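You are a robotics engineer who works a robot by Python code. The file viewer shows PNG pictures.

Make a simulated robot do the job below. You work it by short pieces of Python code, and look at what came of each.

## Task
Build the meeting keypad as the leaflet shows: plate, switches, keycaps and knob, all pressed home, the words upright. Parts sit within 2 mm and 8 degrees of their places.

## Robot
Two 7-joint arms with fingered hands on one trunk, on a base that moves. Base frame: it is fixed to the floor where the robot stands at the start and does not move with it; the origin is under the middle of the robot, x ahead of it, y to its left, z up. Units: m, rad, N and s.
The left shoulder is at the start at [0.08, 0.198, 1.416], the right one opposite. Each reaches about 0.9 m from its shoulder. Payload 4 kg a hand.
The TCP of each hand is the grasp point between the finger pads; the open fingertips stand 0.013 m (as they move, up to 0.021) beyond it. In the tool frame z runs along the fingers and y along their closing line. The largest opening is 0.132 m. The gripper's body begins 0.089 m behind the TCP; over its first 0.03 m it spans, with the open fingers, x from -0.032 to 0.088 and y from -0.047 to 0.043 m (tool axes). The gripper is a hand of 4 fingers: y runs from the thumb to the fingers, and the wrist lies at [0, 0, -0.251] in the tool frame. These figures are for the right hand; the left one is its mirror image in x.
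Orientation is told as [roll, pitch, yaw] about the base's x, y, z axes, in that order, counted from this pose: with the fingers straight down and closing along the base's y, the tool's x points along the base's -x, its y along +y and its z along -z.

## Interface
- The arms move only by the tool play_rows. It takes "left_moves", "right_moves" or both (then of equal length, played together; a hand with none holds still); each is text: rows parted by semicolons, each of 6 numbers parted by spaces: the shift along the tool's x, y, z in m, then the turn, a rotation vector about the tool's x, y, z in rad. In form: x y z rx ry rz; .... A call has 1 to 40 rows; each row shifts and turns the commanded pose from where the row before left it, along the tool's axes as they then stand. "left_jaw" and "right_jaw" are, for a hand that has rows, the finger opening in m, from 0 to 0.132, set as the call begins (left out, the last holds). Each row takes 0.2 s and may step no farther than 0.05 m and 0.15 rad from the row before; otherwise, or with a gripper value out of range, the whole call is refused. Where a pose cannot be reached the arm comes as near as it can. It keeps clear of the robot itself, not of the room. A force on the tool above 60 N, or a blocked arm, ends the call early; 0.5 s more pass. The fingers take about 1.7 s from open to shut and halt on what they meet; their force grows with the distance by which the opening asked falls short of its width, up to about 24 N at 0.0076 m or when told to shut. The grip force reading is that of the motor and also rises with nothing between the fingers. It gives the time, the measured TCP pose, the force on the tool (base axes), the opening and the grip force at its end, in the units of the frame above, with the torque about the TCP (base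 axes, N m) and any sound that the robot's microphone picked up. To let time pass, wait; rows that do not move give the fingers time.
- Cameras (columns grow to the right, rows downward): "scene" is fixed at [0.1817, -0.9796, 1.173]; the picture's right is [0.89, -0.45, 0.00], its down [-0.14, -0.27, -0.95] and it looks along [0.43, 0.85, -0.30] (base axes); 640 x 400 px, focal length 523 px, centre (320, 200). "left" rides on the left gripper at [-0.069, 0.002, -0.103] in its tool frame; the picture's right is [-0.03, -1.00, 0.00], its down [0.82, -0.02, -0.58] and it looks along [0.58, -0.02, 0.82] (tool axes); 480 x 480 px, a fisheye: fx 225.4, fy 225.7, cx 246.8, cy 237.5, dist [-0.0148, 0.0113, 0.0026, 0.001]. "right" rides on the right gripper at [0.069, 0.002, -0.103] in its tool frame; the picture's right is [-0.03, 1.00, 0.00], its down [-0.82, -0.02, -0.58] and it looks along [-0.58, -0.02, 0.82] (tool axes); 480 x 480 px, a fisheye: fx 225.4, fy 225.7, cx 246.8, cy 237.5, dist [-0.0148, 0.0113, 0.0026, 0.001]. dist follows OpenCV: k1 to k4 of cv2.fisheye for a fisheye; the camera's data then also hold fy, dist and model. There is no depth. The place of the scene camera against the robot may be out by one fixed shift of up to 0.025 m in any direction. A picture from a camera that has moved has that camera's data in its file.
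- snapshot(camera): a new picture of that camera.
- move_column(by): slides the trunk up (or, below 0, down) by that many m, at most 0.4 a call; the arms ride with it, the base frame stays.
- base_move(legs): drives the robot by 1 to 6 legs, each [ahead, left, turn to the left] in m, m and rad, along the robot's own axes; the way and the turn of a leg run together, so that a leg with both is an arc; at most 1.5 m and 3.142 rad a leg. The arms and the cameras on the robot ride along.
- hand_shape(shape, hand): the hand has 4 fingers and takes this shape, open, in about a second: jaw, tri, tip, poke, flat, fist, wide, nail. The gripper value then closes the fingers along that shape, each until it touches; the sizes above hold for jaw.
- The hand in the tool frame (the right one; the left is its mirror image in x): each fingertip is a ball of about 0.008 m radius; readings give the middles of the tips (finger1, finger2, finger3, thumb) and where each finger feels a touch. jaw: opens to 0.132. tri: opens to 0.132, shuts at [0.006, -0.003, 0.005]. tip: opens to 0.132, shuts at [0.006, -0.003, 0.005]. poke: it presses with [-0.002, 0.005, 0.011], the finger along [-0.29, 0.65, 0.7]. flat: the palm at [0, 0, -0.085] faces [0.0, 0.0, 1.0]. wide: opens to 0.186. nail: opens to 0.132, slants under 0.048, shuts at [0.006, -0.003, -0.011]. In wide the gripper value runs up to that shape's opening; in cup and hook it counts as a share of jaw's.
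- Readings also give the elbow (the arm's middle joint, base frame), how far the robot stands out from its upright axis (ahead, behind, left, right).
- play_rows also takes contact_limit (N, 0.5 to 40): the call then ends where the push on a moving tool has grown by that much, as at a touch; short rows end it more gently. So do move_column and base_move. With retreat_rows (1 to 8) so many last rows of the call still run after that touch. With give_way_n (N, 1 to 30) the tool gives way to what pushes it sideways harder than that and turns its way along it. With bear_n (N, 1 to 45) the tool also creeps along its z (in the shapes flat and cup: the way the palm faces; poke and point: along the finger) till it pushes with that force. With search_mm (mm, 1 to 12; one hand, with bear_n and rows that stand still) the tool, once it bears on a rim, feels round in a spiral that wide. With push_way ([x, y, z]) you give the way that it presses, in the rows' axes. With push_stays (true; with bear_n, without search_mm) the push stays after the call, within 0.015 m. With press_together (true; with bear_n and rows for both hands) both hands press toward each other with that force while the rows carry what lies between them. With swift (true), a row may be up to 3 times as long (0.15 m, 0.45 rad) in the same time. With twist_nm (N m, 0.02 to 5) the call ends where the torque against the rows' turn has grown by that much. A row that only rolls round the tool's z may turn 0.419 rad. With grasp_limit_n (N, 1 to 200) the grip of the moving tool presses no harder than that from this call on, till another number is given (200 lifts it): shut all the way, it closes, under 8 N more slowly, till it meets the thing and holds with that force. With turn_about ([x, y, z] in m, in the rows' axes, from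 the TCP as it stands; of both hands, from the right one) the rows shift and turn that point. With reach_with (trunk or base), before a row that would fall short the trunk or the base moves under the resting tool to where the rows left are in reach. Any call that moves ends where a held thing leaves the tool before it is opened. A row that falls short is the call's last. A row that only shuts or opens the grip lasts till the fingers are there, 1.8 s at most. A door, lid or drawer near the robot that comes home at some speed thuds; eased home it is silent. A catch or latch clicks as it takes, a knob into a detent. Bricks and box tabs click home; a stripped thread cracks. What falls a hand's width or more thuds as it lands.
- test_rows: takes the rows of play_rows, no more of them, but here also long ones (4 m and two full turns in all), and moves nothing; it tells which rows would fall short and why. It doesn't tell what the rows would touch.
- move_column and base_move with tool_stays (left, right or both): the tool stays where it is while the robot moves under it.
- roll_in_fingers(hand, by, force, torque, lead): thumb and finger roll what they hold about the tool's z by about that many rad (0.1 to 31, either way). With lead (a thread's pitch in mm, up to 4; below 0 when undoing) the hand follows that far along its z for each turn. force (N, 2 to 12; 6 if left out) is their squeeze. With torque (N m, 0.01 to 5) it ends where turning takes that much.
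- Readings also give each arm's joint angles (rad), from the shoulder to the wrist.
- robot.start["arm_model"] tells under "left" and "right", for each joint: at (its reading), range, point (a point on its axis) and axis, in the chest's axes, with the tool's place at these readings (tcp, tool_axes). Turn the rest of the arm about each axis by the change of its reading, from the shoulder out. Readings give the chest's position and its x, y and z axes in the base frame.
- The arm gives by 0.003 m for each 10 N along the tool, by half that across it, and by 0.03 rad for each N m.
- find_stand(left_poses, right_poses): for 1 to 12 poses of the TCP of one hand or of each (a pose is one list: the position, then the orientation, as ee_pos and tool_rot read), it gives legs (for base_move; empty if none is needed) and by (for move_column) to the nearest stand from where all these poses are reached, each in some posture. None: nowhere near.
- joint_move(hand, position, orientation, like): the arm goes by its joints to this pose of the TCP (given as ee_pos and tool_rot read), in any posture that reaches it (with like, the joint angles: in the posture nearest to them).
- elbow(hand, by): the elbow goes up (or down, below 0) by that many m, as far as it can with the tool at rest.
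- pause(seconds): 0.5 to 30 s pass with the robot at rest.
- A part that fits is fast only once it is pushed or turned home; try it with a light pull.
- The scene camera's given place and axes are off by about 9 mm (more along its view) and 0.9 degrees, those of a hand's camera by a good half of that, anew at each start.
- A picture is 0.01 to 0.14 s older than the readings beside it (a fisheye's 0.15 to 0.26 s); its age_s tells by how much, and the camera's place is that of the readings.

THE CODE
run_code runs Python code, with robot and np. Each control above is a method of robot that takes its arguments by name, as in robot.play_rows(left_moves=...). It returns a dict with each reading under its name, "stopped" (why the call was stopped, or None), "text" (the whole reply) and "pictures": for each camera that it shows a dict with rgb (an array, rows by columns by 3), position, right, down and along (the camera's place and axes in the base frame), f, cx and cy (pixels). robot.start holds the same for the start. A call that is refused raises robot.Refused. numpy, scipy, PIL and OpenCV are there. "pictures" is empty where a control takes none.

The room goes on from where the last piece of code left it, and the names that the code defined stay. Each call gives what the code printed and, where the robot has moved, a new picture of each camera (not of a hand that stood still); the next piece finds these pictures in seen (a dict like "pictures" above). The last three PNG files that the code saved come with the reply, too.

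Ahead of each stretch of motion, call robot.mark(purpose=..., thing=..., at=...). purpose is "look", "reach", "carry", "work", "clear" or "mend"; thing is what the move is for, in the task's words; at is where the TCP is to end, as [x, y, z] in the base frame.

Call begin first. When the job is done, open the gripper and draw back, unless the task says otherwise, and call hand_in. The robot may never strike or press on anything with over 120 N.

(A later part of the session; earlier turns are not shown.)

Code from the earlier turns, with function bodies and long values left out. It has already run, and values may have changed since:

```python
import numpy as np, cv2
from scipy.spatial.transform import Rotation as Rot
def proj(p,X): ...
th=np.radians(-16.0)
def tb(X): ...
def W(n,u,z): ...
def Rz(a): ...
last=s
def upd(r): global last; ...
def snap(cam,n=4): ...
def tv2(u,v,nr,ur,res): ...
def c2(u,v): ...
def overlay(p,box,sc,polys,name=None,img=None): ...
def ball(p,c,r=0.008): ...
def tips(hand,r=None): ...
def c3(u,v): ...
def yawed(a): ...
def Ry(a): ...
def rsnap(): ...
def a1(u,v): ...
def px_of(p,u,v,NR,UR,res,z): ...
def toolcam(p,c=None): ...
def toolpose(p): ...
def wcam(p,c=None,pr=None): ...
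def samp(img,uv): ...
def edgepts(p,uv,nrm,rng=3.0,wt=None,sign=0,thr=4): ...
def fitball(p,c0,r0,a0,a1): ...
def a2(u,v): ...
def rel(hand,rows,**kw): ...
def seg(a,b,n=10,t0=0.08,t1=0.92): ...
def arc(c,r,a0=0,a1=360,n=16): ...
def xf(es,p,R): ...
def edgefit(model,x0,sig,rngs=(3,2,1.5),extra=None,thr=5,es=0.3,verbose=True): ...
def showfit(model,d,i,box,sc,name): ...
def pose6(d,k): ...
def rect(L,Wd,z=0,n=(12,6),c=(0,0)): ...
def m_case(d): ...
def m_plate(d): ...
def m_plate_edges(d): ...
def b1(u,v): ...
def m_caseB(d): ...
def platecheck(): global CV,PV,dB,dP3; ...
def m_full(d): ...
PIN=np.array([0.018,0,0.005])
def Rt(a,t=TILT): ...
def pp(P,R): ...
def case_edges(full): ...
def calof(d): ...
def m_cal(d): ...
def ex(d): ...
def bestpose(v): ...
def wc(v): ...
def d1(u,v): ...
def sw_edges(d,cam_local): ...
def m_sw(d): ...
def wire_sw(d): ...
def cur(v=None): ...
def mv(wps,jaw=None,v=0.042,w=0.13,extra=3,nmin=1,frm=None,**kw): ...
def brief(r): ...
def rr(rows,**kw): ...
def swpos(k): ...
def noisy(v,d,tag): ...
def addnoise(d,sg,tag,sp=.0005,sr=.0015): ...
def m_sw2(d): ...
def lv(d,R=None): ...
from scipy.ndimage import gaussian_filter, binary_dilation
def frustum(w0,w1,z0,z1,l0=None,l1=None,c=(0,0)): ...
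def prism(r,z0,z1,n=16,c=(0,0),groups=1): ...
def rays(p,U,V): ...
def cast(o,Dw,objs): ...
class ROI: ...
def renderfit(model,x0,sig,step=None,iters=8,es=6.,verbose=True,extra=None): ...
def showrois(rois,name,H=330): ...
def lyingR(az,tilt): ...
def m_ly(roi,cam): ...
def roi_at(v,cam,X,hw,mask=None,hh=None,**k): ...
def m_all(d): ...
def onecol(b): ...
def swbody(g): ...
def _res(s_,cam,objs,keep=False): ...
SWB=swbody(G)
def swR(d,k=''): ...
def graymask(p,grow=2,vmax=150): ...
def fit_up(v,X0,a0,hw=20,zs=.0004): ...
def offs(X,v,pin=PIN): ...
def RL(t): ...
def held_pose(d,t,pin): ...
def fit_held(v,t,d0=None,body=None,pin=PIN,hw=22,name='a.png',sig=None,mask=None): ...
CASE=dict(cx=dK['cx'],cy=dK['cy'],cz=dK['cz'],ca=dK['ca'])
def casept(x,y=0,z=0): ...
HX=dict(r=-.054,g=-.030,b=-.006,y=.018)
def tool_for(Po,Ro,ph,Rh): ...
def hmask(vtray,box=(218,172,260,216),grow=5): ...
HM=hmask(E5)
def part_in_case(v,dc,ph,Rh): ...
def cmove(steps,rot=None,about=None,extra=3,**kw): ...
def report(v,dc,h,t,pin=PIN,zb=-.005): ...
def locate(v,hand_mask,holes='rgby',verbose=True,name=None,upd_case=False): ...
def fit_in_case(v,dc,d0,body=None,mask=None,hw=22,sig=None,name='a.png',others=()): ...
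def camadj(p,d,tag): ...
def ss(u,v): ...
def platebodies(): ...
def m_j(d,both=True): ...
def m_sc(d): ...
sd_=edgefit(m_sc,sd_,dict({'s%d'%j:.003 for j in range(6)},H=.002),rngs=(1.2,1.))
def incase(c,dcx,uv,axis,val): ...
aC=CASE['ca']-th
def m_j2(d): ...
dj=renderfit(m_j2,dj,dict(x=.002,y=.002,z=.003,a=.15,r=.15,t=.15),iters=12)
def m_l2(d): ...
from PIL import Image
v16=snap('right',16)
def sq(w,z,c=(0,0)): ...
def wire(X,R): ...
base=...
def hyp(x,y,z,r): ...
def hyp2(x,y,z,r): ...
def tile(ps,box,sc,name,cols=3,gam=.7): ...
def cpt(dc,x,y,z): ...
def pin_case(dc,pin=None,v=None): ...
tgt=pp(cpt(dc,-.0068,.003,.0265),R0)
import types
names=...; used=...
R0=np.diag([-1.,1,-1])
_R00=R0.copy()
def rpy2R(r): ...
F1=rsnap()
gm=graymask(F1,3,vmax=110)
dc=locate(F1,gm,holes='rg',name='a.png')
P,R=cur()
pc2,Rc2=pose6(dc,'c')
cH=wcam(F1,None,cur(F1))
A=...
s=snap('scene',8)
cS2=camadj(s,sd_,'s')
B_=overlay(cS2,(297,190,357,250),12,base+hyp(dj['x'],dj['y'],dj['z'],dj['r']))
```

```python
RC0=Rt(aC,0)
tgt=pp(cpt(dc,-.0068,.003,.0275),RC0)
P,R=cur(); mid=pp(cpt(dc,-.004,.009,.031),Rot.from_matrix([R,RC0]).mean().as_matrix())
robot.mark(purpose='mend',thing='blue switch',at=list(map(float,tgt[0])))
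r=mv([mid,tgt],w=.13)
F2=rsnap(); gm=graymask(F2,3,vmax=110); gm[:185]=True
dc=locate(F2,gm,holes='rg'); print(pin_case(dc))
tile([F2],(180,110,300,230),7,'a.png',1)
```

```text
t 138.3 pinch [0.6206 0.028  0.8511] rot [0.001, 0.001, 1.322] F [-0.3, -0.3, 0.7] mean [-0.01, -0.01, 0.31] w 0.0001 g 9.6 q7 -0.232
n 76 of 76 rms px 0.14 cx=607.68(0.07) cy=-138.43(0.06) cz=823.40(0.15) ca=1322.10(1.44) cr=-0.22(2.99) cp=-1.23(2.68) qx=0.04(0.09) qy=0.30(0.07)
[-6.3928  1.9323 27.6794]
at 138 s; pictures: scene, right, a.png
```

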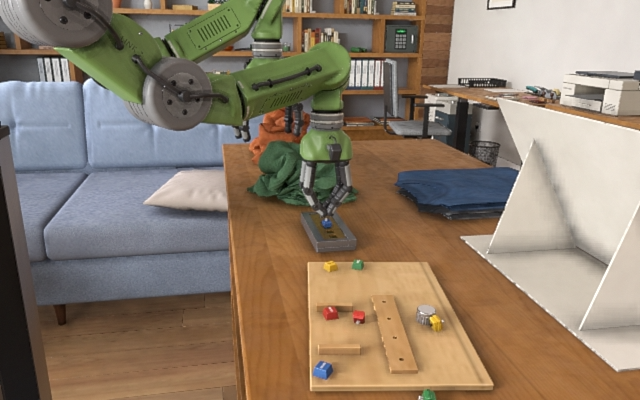

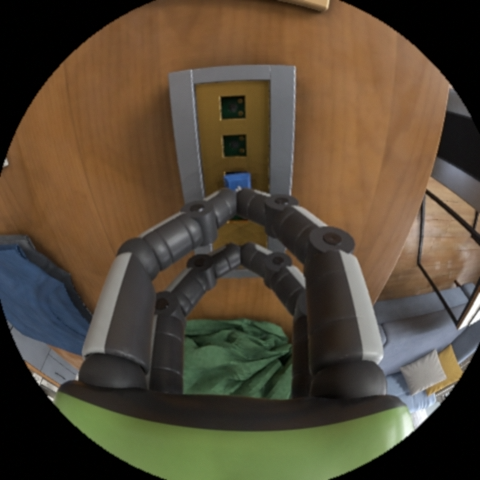

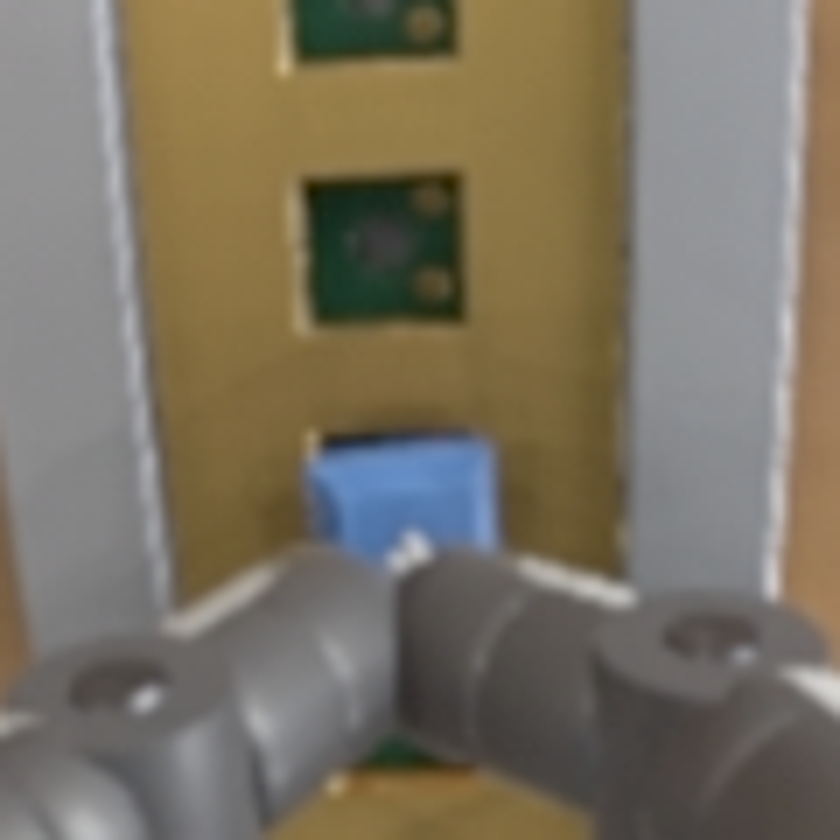

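```python
robot.mark(purpose='work',thing='blue switch',at=list(map(float,pp(cpt(dc,-.0068,.003,.020),RC0)[0])))
r=cmove([[-.0002,.0005,-.001],[-.0002,.0005,-.001]]+[[0,0,-.0008]]*9,contact_limit=1.2,extra=0)
r=upd(robot.pause(seconds=.5)); brief(r)
def look(holes='rg',box=(180,110,300,230),sc=7,name='a.png',top=185):
    global dc
    v=rsnap(); gm=graymask(v,3,vmax=110); gm[:top]=True
    dc=locate(v,gm,holes=holes); print('pinch in case',pin_case(dc)); tile([v],box,sc,name,1); return v
F3=look()
```

```text
t 140.8 pinch [0.6199 0.0272 0.8454] rot [0.002, 0.001, 1.322] F [0.0, 0.9, 0.0] mean None w 0.0001 g 9.8 q7 -0.222
  | stopped in row 10 (right hand): the force on the tool changed by as much as was asked; the commanded pose now lies on the row's line, as far along as the tool got
t 141.3 pinch [0.6197 0.0273 0.8455] rot [0.001, 0.001, 1.322] F [0.5, -0.7, -0.4] mean [0.05, 0.29, 0.21] w 0.0001 g 10.1 q7 -0.222
n 75 of 75 rms px 0.19 cx=607.88(0.07) cy=-137.84(0.06) cz=822.87(0.16) ca=1325.29(1.52) cr=-0.18(2.99) cp=-0.73(2.70) qx=0.00(0.08) qy=0.24(0.07)
pinch in case [-7.6532  2.8723 22.6351]
at 141 s; pictures: scene, right, a.png
```

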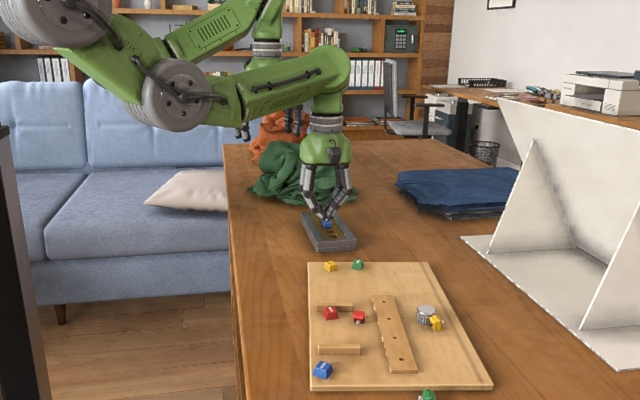

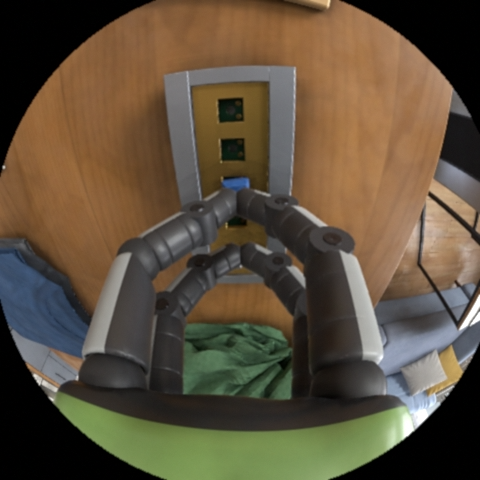

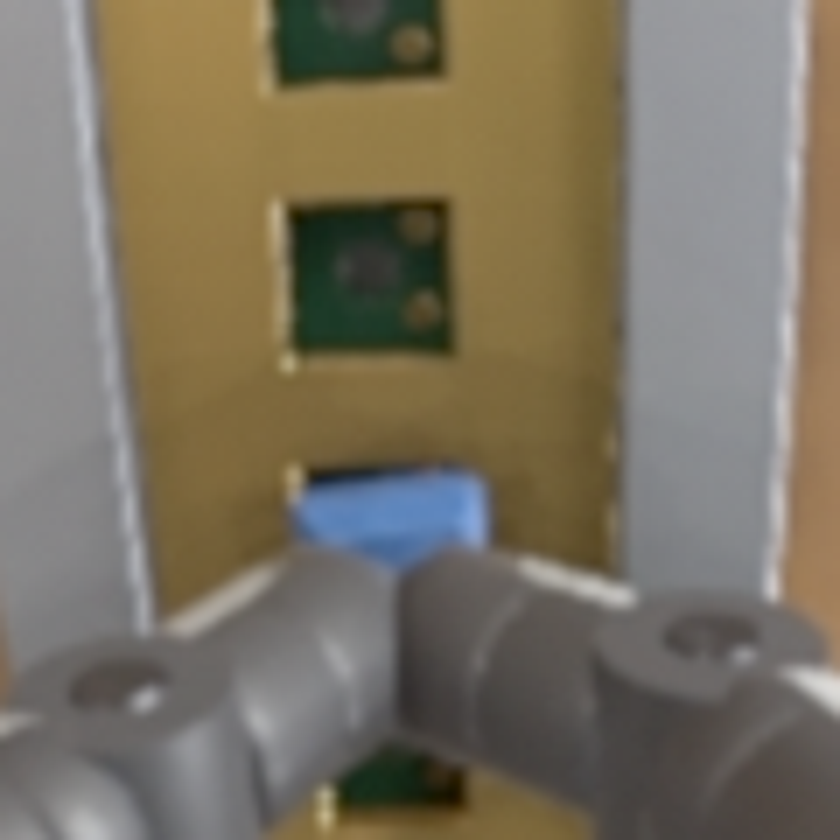

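```python
r=cmove([[.00015,-.0005,-.0005]]*6,contact_limit=5,extra=3)
F4=look()
def sview(box=(305,200,350,245),sc=14,name='b.png',extra=[]):
    s=snap('scene',8); c=camadj(s,sd_,'s'); im=(np.clip(s['rgb']/230.,0,1)**.75*255).astype(np.uint8)
    A=overlay(c,box,sc,[],img=im); B_=overlay(c,box,sc,base+extra,img=im); Image.fromarray(np.hstack([A,B_])).save(name); return c
cs_=sview(extra=hyp(dj['x'],dj['y'],dj['z'],dj['r']))
```

```text
t 143.1 pinch [0.621  0.0289 0.8448] rot [0.001, 0.001, 1.322] F [1.0, 0.9, 0.2] mean None w 0.0001 g 10.3 q7 -0.215
  | stopped in row 6 (right hand): the force on the tool changed by as much as was asked; the commanded pose now lies on the row's line, as far along as the tool got
n 75 of 75 rms px 0.17 cx=607.49(0.07) cy=-137.54(0.06) cz=823.17(0.15) ca=1324.21(1.47) cr=-0.21(2.99) cp=-0.75(2.68) qx=0.08(0.08) qy=0.27(0.06)
pinch in case [-6.2492  1.0945 21.6758]
at 143 s; pictures: scene, a.png, b.png
```

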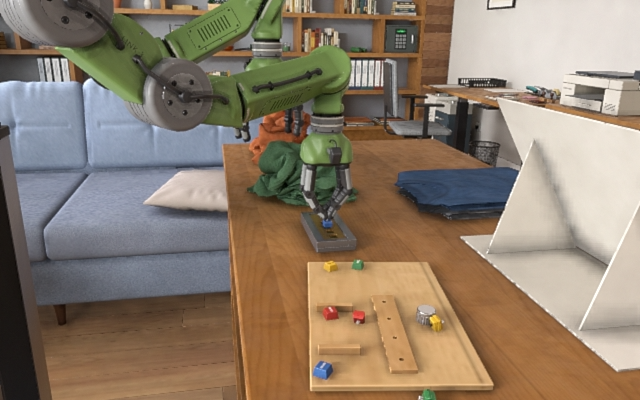

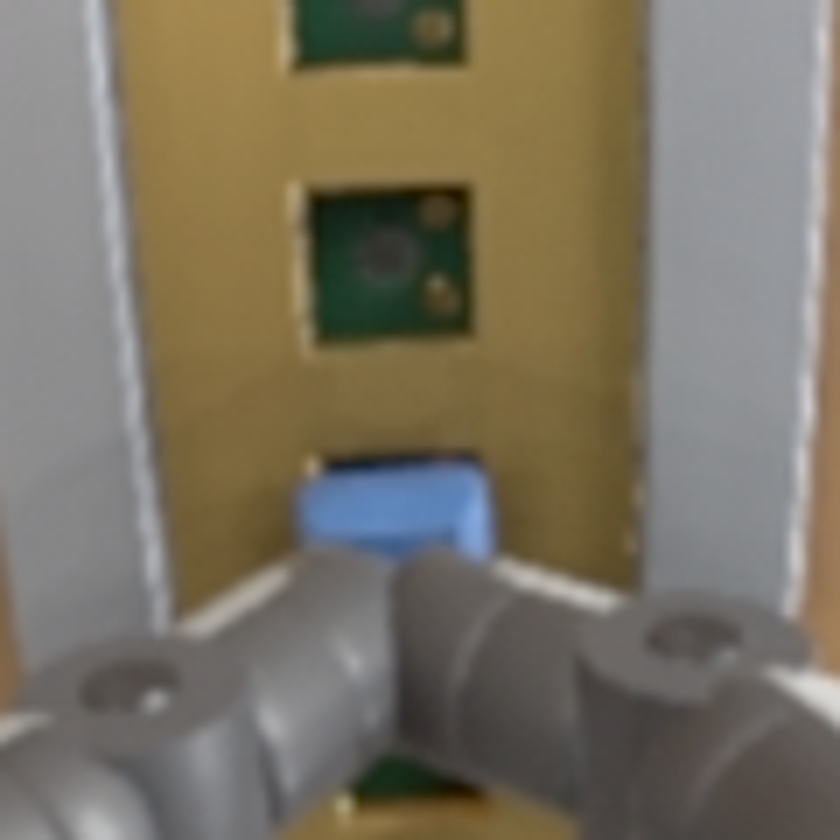

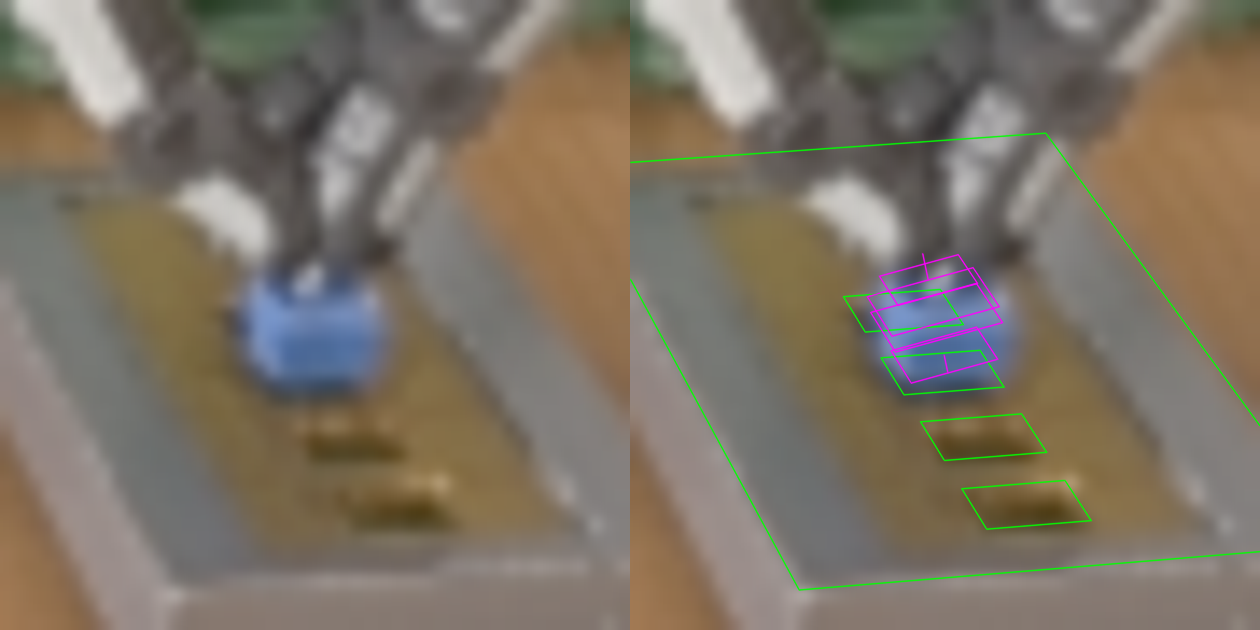

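```python
def fit_sw_case(views,d0,hw=20,name='a.png',scene=None,sig=None,body=None):
    """views: list of (picture, case pose dict); scene: (cam)"""
    body=body or SWB; items=[]
    for v,dcx in views:
        c=wcam(v,None,cur(v)); p,Rq=pose6(dcx,'c'); roi=roi_at(v,c,p+Rq@[d0['x'],d0['y'],d0['z']],hw,graymask(v,1),blur=.65); items.append((roi,c,p,Rq))
    if scene is not None:
        p,Rq=pose6(CASE,'c'); uv=proj(scene,p+Rq@[d0['x'],d0['y'],d0['z']]); mk=np.ones(scene['rgb'].shape[:2],bool); mk[:int(uv[1]-2)]=False
        items.append((ROI(scene,(uv[0]-9,uv[1]-9,uv[0]+9,uv[1]+8),mk,blur=.8),scene,p,Rq))
    def model(d):
        Rl=Rz(d['a'])@Rot.from_rotvec([d['r'],d['t'],0]).as_matrix(); X=np.array([d['x'],d['y'],d['z']])
        return [(roi,c,[(body,p+Rq@X,Rq@Rl)]) for roi,c,p,Rq in items]
    d=renderfit(model,{k:d0[k] for k in 'xyzart'},sig or dict(x=.002,y=.002,z=.002,a=.1,r=.15,t=.1),iters=10)
    showrois([i[0] for i in items],name); return d
print(last['right_fingertips'],last.get('right_touch'))
d4=fit_sw_case([(F4,dc)],dict(dj,r=-.05,y=0),scene=cs_)
```

```text
[[0.0181, 0.0031, 0.0044], [-0.0173, 0.0047, 0.0055], [-0.0177, -0.006, 0.0047], [0.0192, -0.0054, 0.0043]] None
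it 4 rms 3.0 x=-6.04(0.13) y=0.44(0.10) z=4.16(0.20) a=52.21(10.76) r=56.89(20.56) t=143.19(17.86)
at 143 s; pictures: a.png
```

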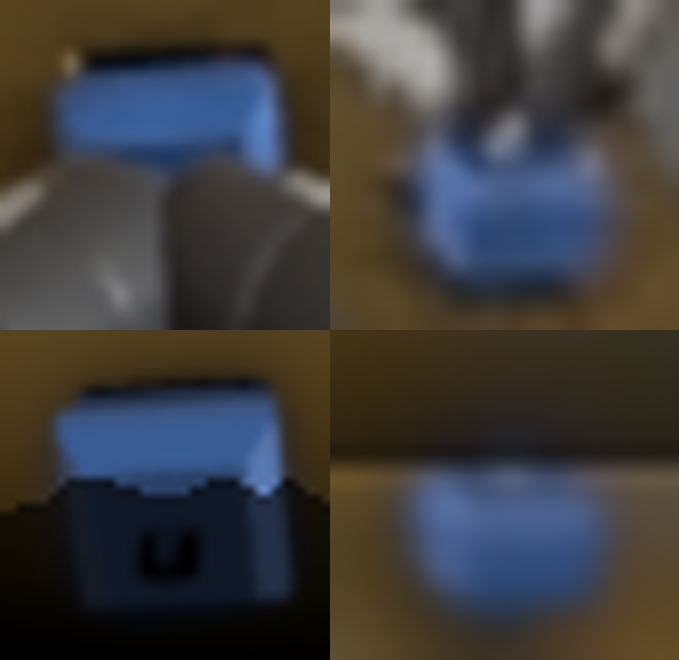

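```python
robot.mark(purpose='work',thing='blue switch',at=list(map(float,pp(cpt(dc,-.006,0,.0135),RC0)[0])))
r=cmove([[0,-.0003,-.001]]*2+[[0,0,-.001]]*10,contact_limit=9,extra=3)
print(r['right_fingertips'])
r=upd(robot.pause(seconds=.5)); brief(r)
F5=look(); cs_=sview(extra=hyp(-.006,.0003,-.002,0))
```

```text
t 145.0 pinch [0.6221 0.0282 0.8433] rot [0.001, 0.003, 1.322] F [0.3, 0.8, 1.8] mean None w 0.0001 g 10.0 q7 -0.213
  | stopped in row 7 (right hand): the force on the tool changed by as much as was asked; the commanded pose now lies on the row's line, as far along as the tool got
[[0.0176, 0.003, 0.0038], [-0.0173, 0.0047, 0.0055], [-0.0177, -0.006, 0.0047], [0.0192, -0.0054, 0.0043]]
t 145.5 pinch [0.6219 0.0277 0.8433] rot [0.001, 0.003, 1.322] F [1.2, -0.4, 1.6] mean [0.14, -0.25, 2.53] w 0.0001 g 10.2 q7 -0.213
n 73 of 74 rms px 0.13 cx=607.52(0.07) cy=-137.94(0.06) cz=823.45(0.15) ca=1323.57(1.48) cr=-0.07(2.99) cp=-1.03(2.68) qx=0.12(0.08) qy=0.07(0.06)
pinch in case [-7.085   0.369  19.8441]
at 146 s; pictures: scene, a.png, b.png
```

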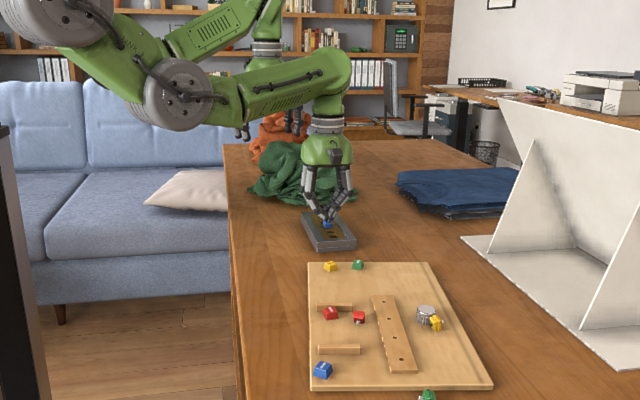

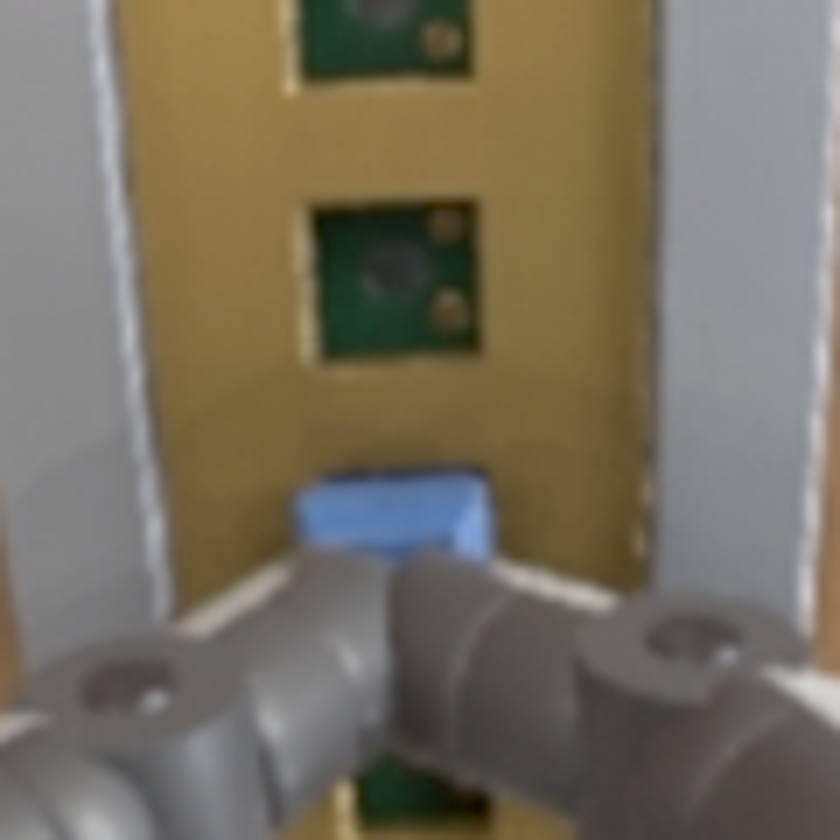

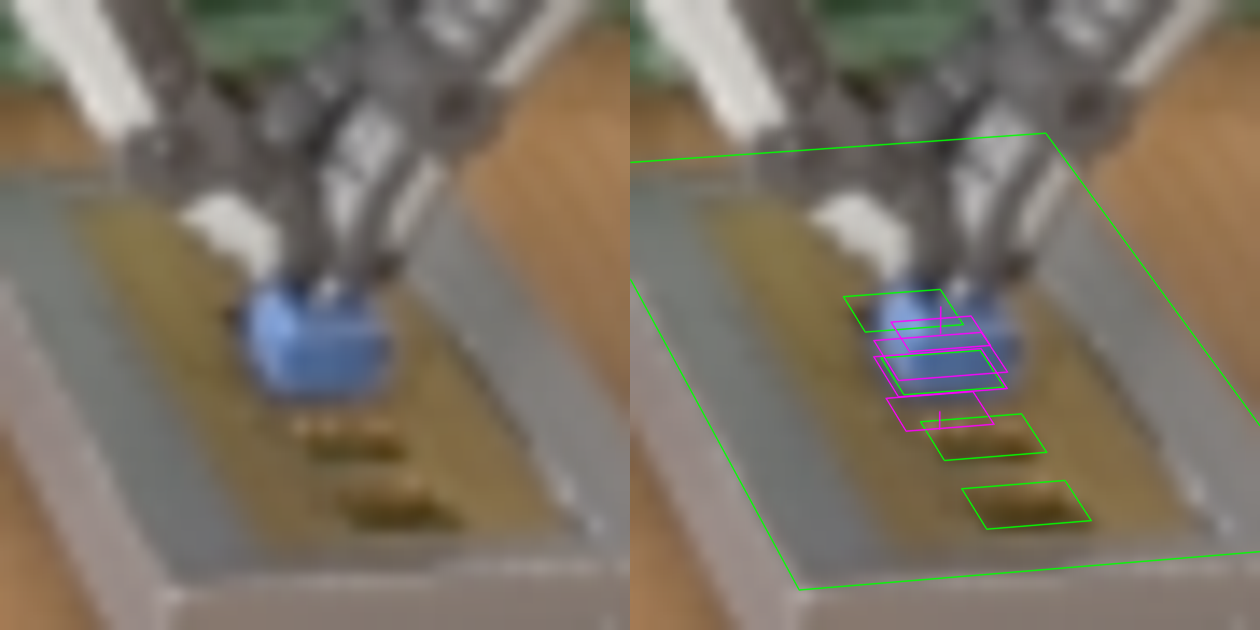

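```python
def boxb(w,l,z0,z1): return (np.array([[0,0,1.],[0,0,-1],[1,0,0],[-1,0,0],[0,1,0],[0,-1,0]]),np.array([z1,-z0,w/2,w/2,l/2,l/2]),np.zeros(6,int))
HOLEB=[boxb(.014,.014,-.012,-.002)]
def fit_sw_case(views,d0,hw=20,name='a.png',scene=None,sig=None,body=None,key='b'):
    body=body or SWB; items=[]
    for v,dcx in views:
        c=wcam(v,None,cur(v)); p,Rq=pose6(dcx,'c'); roi=roi_at(v,c,p+Rq@[d0['x'],d0['y'],d0['z']],hw,graymask(v,1)|(gaussian_filter(v['rgb'].max(-1).astype(float),1)<45)&(np.arange(480)[:,None]<186),blur=.65); items.append((roi,c,p,Rq))
    if scene is not None:
        p,Rq=pose6(CASE,'c'); uv=proj(scene,p+Rq@[d0['x'],d0['y'],d0['z']]); mk=np.ones(scene['rgb'].shape[:2],bool); mk[:int(uv[1]-2)]=False
        items.append((ROI(scene,(uv[0]-9,uv[1]-9,uv[0]+9,uv[1]+7),mk,blur=.8),scene,p,Rq))
    def model(d):
        Rl=Rz(d['a'])@Rot.from_rotvec([d['r'],d['t'],0]).as_matrix(); X=np.array([d['x'],d['y'],d['z']])
        return [(roi,c,[(body,p+Rq@X,Rq@Rl),(HOLEB,p+Rq@[HX[key],.00025,0],Rq)]) for roi,c,p,Rq in items]
    d=renderfit(model,{k:d0[k] for k in 'xyzart'},sig or dict(x=.002,y=.002,z=.002,a=.1,r=.15,t=.1),iters=10)
    showrois([i[0] for i in items],name); return d
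d5=fit_sw_case([(F5,dc)],dict(x=-.006,y=0,z=.004,a=0.02,r=.05,t=0),scene=cs_)
dcF2=locate(F2,graymask(F2,3,vmax=110)|(np.arange(480)[:,None]<185),holes='rg'); dcE=locate(v16,HM,holes='rg'); dcF1=locate(F1,graymask(F1,3,vmax=110)|(np.arange(480)[:,None]<185),holes='rg')
d2=fit_sw_case([(F2,dcF2),(v16,dcE),(F1,dcF1)],dj,name='b.png')
```

```text
it 4 rms 2.4 x=-6.49(0.12) y=-0.03(0.13) z=3.26(0.22) a=81.71(13.21) r=128.13(23.72) t=91.50(16.81)
n 76 of 76 rms px 0.14 cx=607.68(0.07) cy=-138.43(0.06) cz=823.40(0.15) ca=1322.10(1.44) cr=-0.22(2.99) cp=-1.23(2.68) qx=0.04(0.09) qy=0.30(0.07)
n 86 of 88 rms px 0.16 cx=606.71(0.05) cy=-138.25(0.06) cz=823.72(0.12) ca=1325.12(1.08) cr=-0.26(2.98) cp=-1.78(2.37) qx=-0.12(0.08) qy=0.29(0.06)
n 76 of 76 rms px 0.16 cx=607.85(0.05) cy=-138.55(0.07) cz=823.20(0.23) ca=1325.24(1.22) cr=-0.22(2.97) cp=-0.34(2.87) qx=-0.02(0.10) qy=0.09(0.07)
it 7 rms 4.4 x=-6.59(0.07) y=1.35(0.04) z=3.99(0.12) a=27.81(4.98) r=-97.04(8.96) t=185.19(9.76)
at 146 s; pictures: a.png, b.png
```

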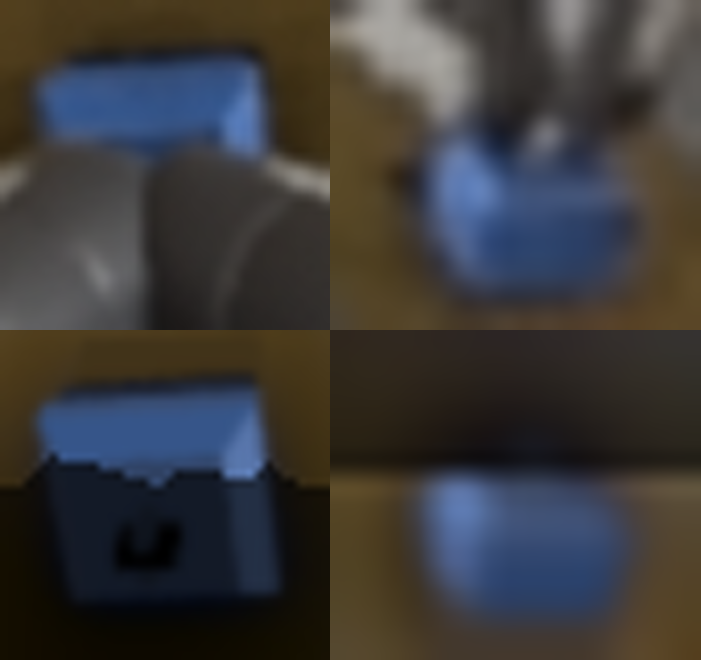

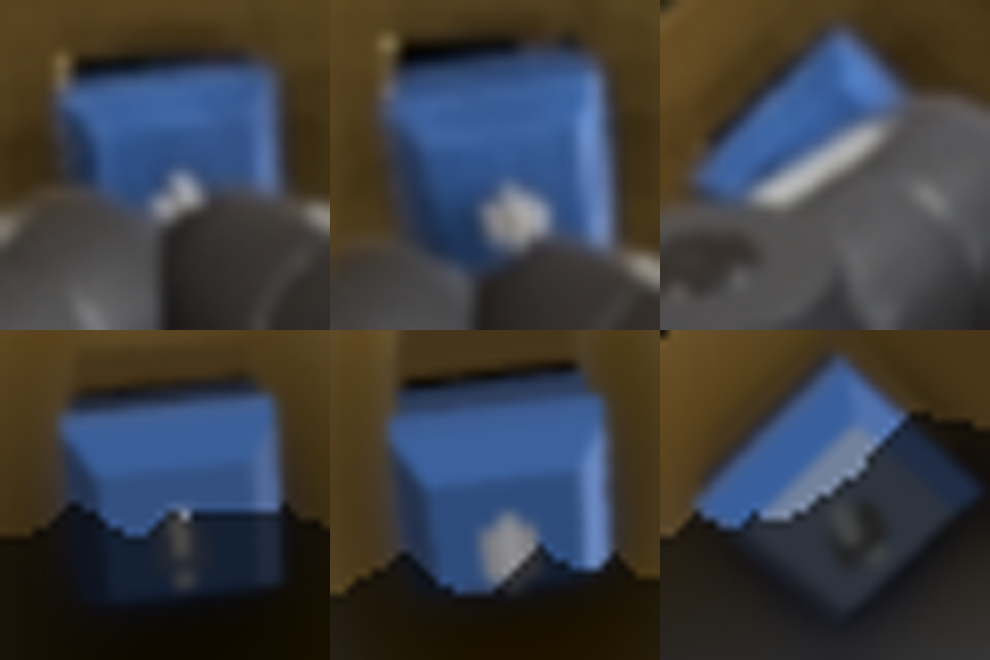

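```python
HOLEB=[boxb(.014,.014,-.00202,-.002)]
d2=fit_sw_case([(F2,dcF2),(v16,dcE),(F1,dcF1)],dj,name='b.png')
d5=fit_sw_case([(F5,dc)],dict(x=-.006,y=0,z=.004,a=0.02,r=.05,t=0),scene=cs_)
```

```text
it 5 rms 4.4 x=-6.38(0.08) y=1.29(0.05) z=4.77(0.14) a=33.22(5.34) r=-142.63(10.09) t=84.78(11.98)
it 6 rms 2.2 x=-5.73(0.17) y=-0.35(0.12) z=2.79(0.31) a=67.21(12.97) r=102.97(25.37) t=24.15(24.57)
at 146 s; pictures: b.png, a.png
```

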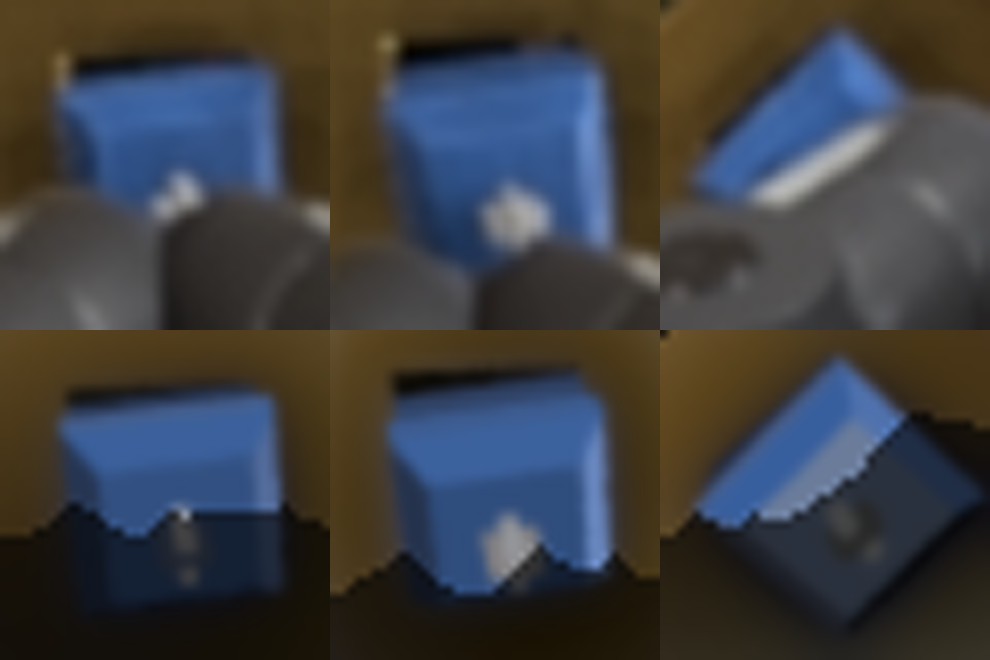

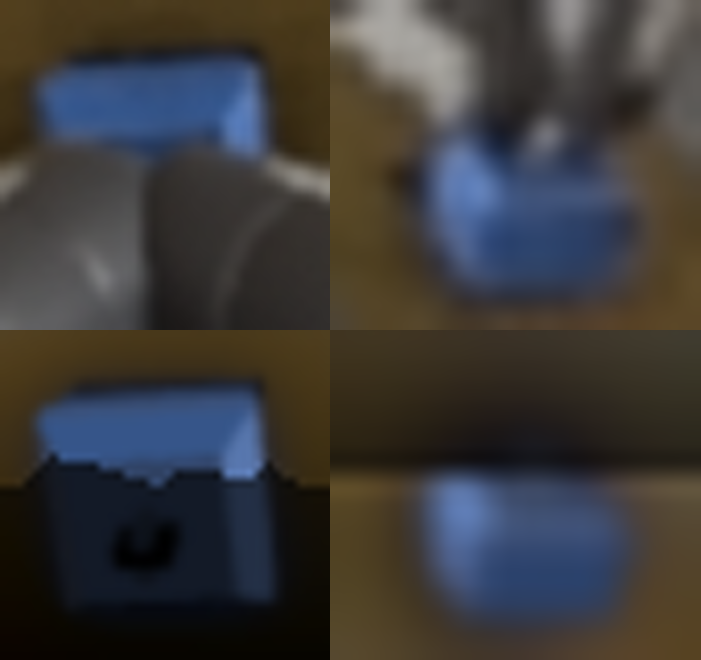

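```python
rows=[[-.0001,.0003,0,0,0,.012]]*5+[np.zeros(6)]*4
r=rr(rows,bear_n=12,turn_about=[.018,0,.005])
print(r['right_fingertips'])
F6=look(); cs_=sview(extra=hyp(-.006,.0003,-.002,0))
```

```text
t 147.5 pinch [0.6217 0.0283 0.8399] rot [-0.004, 0.003, 1.267] F [0.8, -0.3, 11.9] mean [0.5, -1.13, 11.6] w 0.0001 g 10.0 q7 -0.145
[[0.0176, 0.003, 0.0038], [-0.0173, 0.0047, 0.0055], [-0.0181, -0.0047, 0.0054], [0.0192, -0.0054, 0.0043]]
n 77 of 81 rms px 0.18 cx=607.85(0.07) cy=-137.49(0.06) cz=822.57(0.15) ca=1324.40(1.38) cr=0.16(2.99) cp=-1.35(2.66) qx=0.48(0.08) qy=-0.34(0.06)
pinch in case [-7.0218  0.739  17.3812]
at 148 s; pictures: scene, right, a.png, b.png
```

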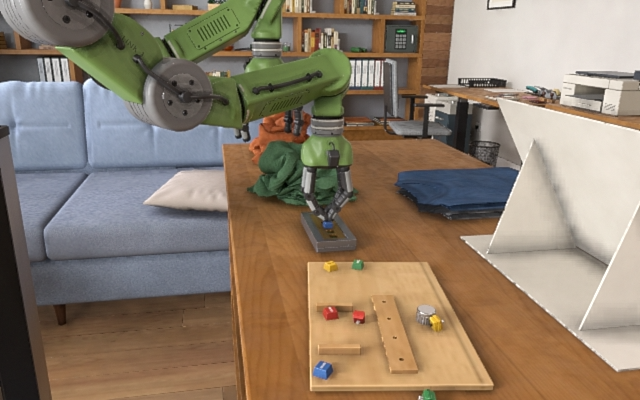

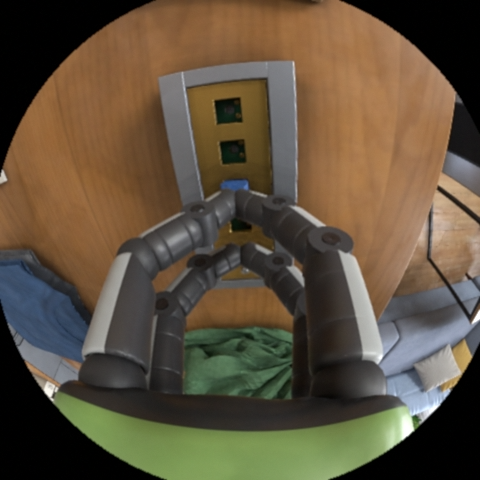

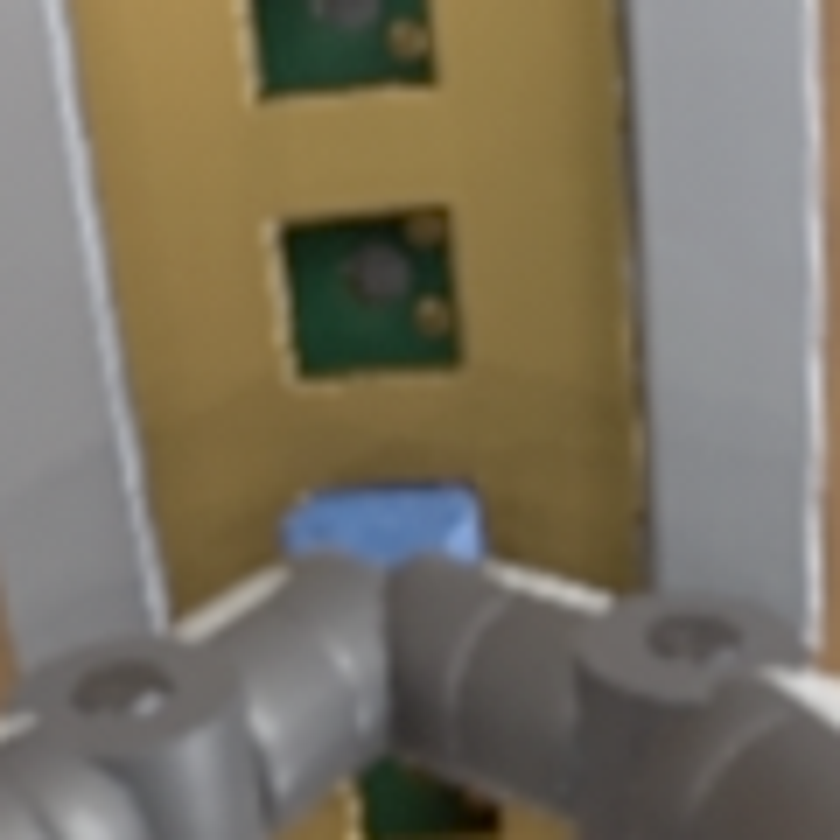

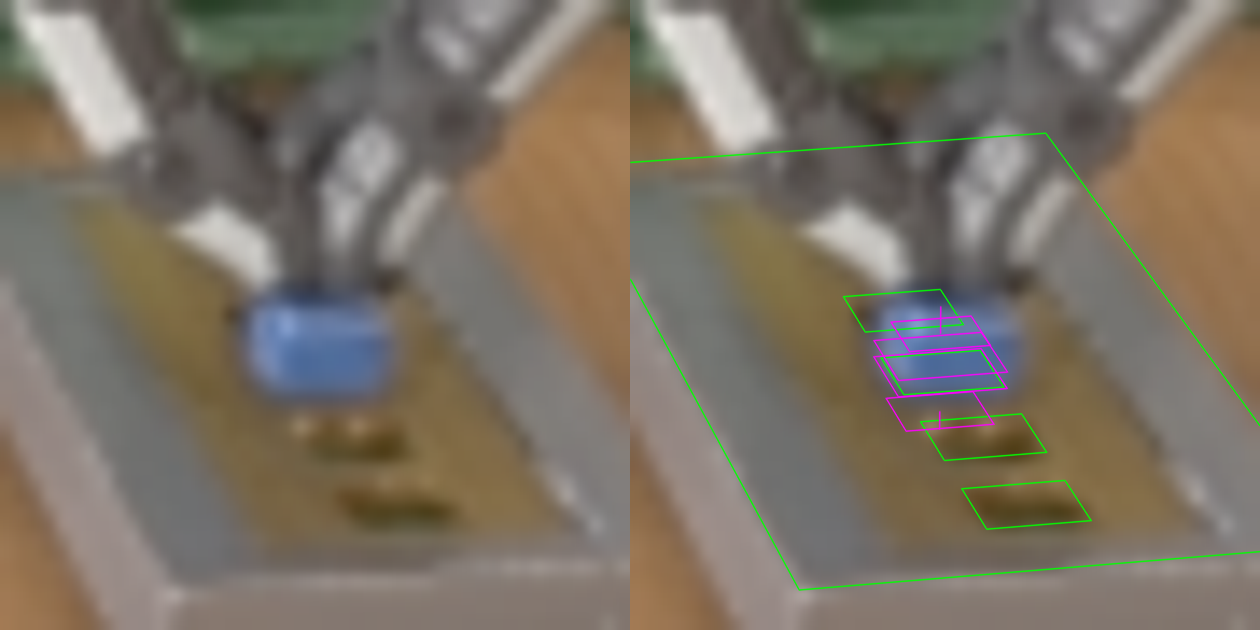

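```python
d6=fit_sw_case([(F6,dc)],dict(x=-.006,y=0,z=.002,a=0.0,r=.0,t=0),scene=cs_)
print(last['text'][last['text'].find('right_ee'):])
```

```text
it 3 rms 2.3 x=-5.18(0.18) y=-0.81(0.15) z=2.04(0.35) a=35.24(16.09) r=154.44(26.68) t=63.73(25.00)
right_ee_pos: [0.6103, -0.1271, 0.8445]
right_tool_rot: [-0.004, 0.003, 1.267]
right_force: [0.8, -0.3, 11.9]
right_mean force: [0.5, -1.13, 11.6]
right_wrist_torque: [-0.25, 0.05, 0.01]
right_width: 0.0001
right_finger_force: 10.0
right_shape: tip
right_fingertips: [[0.0176, 0.003, 0.0038], [-0.0173, 0.0047, 0.0055], [-0.0181, -0.0047, 0.0054], [0.0192, -0.0054, 0.0043]]
right_joint angles: [-0.555, 0.267, 0.379, 1.079, 2.398, 2.136, -0.145]
right_elbow: [0.3145, -0.2155, 1.0854]
right joints allow a turn about the tool's z of: [3.142, -2.967]
trunk travel left (down, up): [-0.77, 0.07]
robot x, y, heading: [0.1194, -0.0525, -0.265]
stands out: [0.541, 0.275, 0.313, 0.291]
chest position: [0.1241, -0.0526, 1.3606]
chest axes: [[0.965, -0.2624, -0.0008], [0.2624, 0.965, -0.0005], [0.0009, 0.0003, 1.0]]
stops so far: 1
at 148 s; pictures: a.png
```

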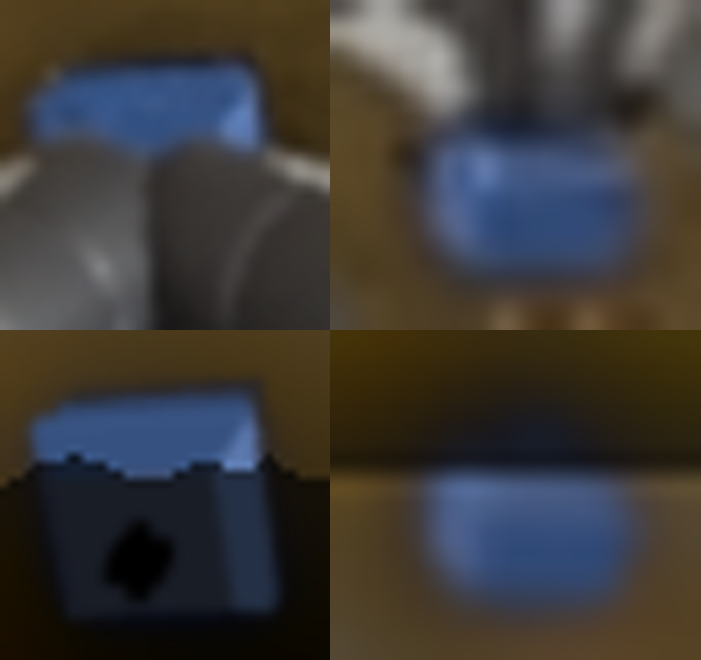

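```python
rows=[[.00005,.0004,0,0,0,0]]*6+[np.zeros(6)]*4
r=rr(rows,bear_n=15)
print(r['right_fingertips'])
F7=look(); cs_=sview(extra=hyp(-.006,.0003,-.002,0))
d7=fit_sw_case([(F7,dc)],dict(x=-.006,y=0,z=.000,a=0.0,r=.0,t=0),scene=cs_,name='c.png')
```

```text
t 149.7 pinch [0.6189 0.0264 0.8367] rot [-0.008, 0.006, 1.265] F [-0.6, -2.1, 14.8] mean [-0.89, -3.96, 14.77] w 0.0001 g 5.0 q7 -0.136
  | right_touch: [-, -, -, [0.0172, -0.0023, 0.0082]]
  | heard: snap
[[0.0178, 0.0029, 0.0052], [-0.0188, 0.0059, 0.006], [-0.0186, -0.0059, 0.0065], [0.0193, -0.0053, 0.004]]
n 70 of 72 rms px 0.14 cx=606.77(0.08) cy=-137.53(0.06) cz=823.44(0.16) ca=1324.70(1.58) cr=0.28(2.98) cp=-0.99(2.70) qx=0.52(0.08) qy=-0.35(0.06)
pinch in case [-8.5248  2.5377 13.2972]
it 4 rms 2.5 x=-6.46(0.19) y=0.10(0.20) z=0.14(0.35) a=6.81(16.71) r=92.24(36.43) t=-74.20(32.32)
at 150 s; pictures: scene, right, a.png, b.png, c.png
```

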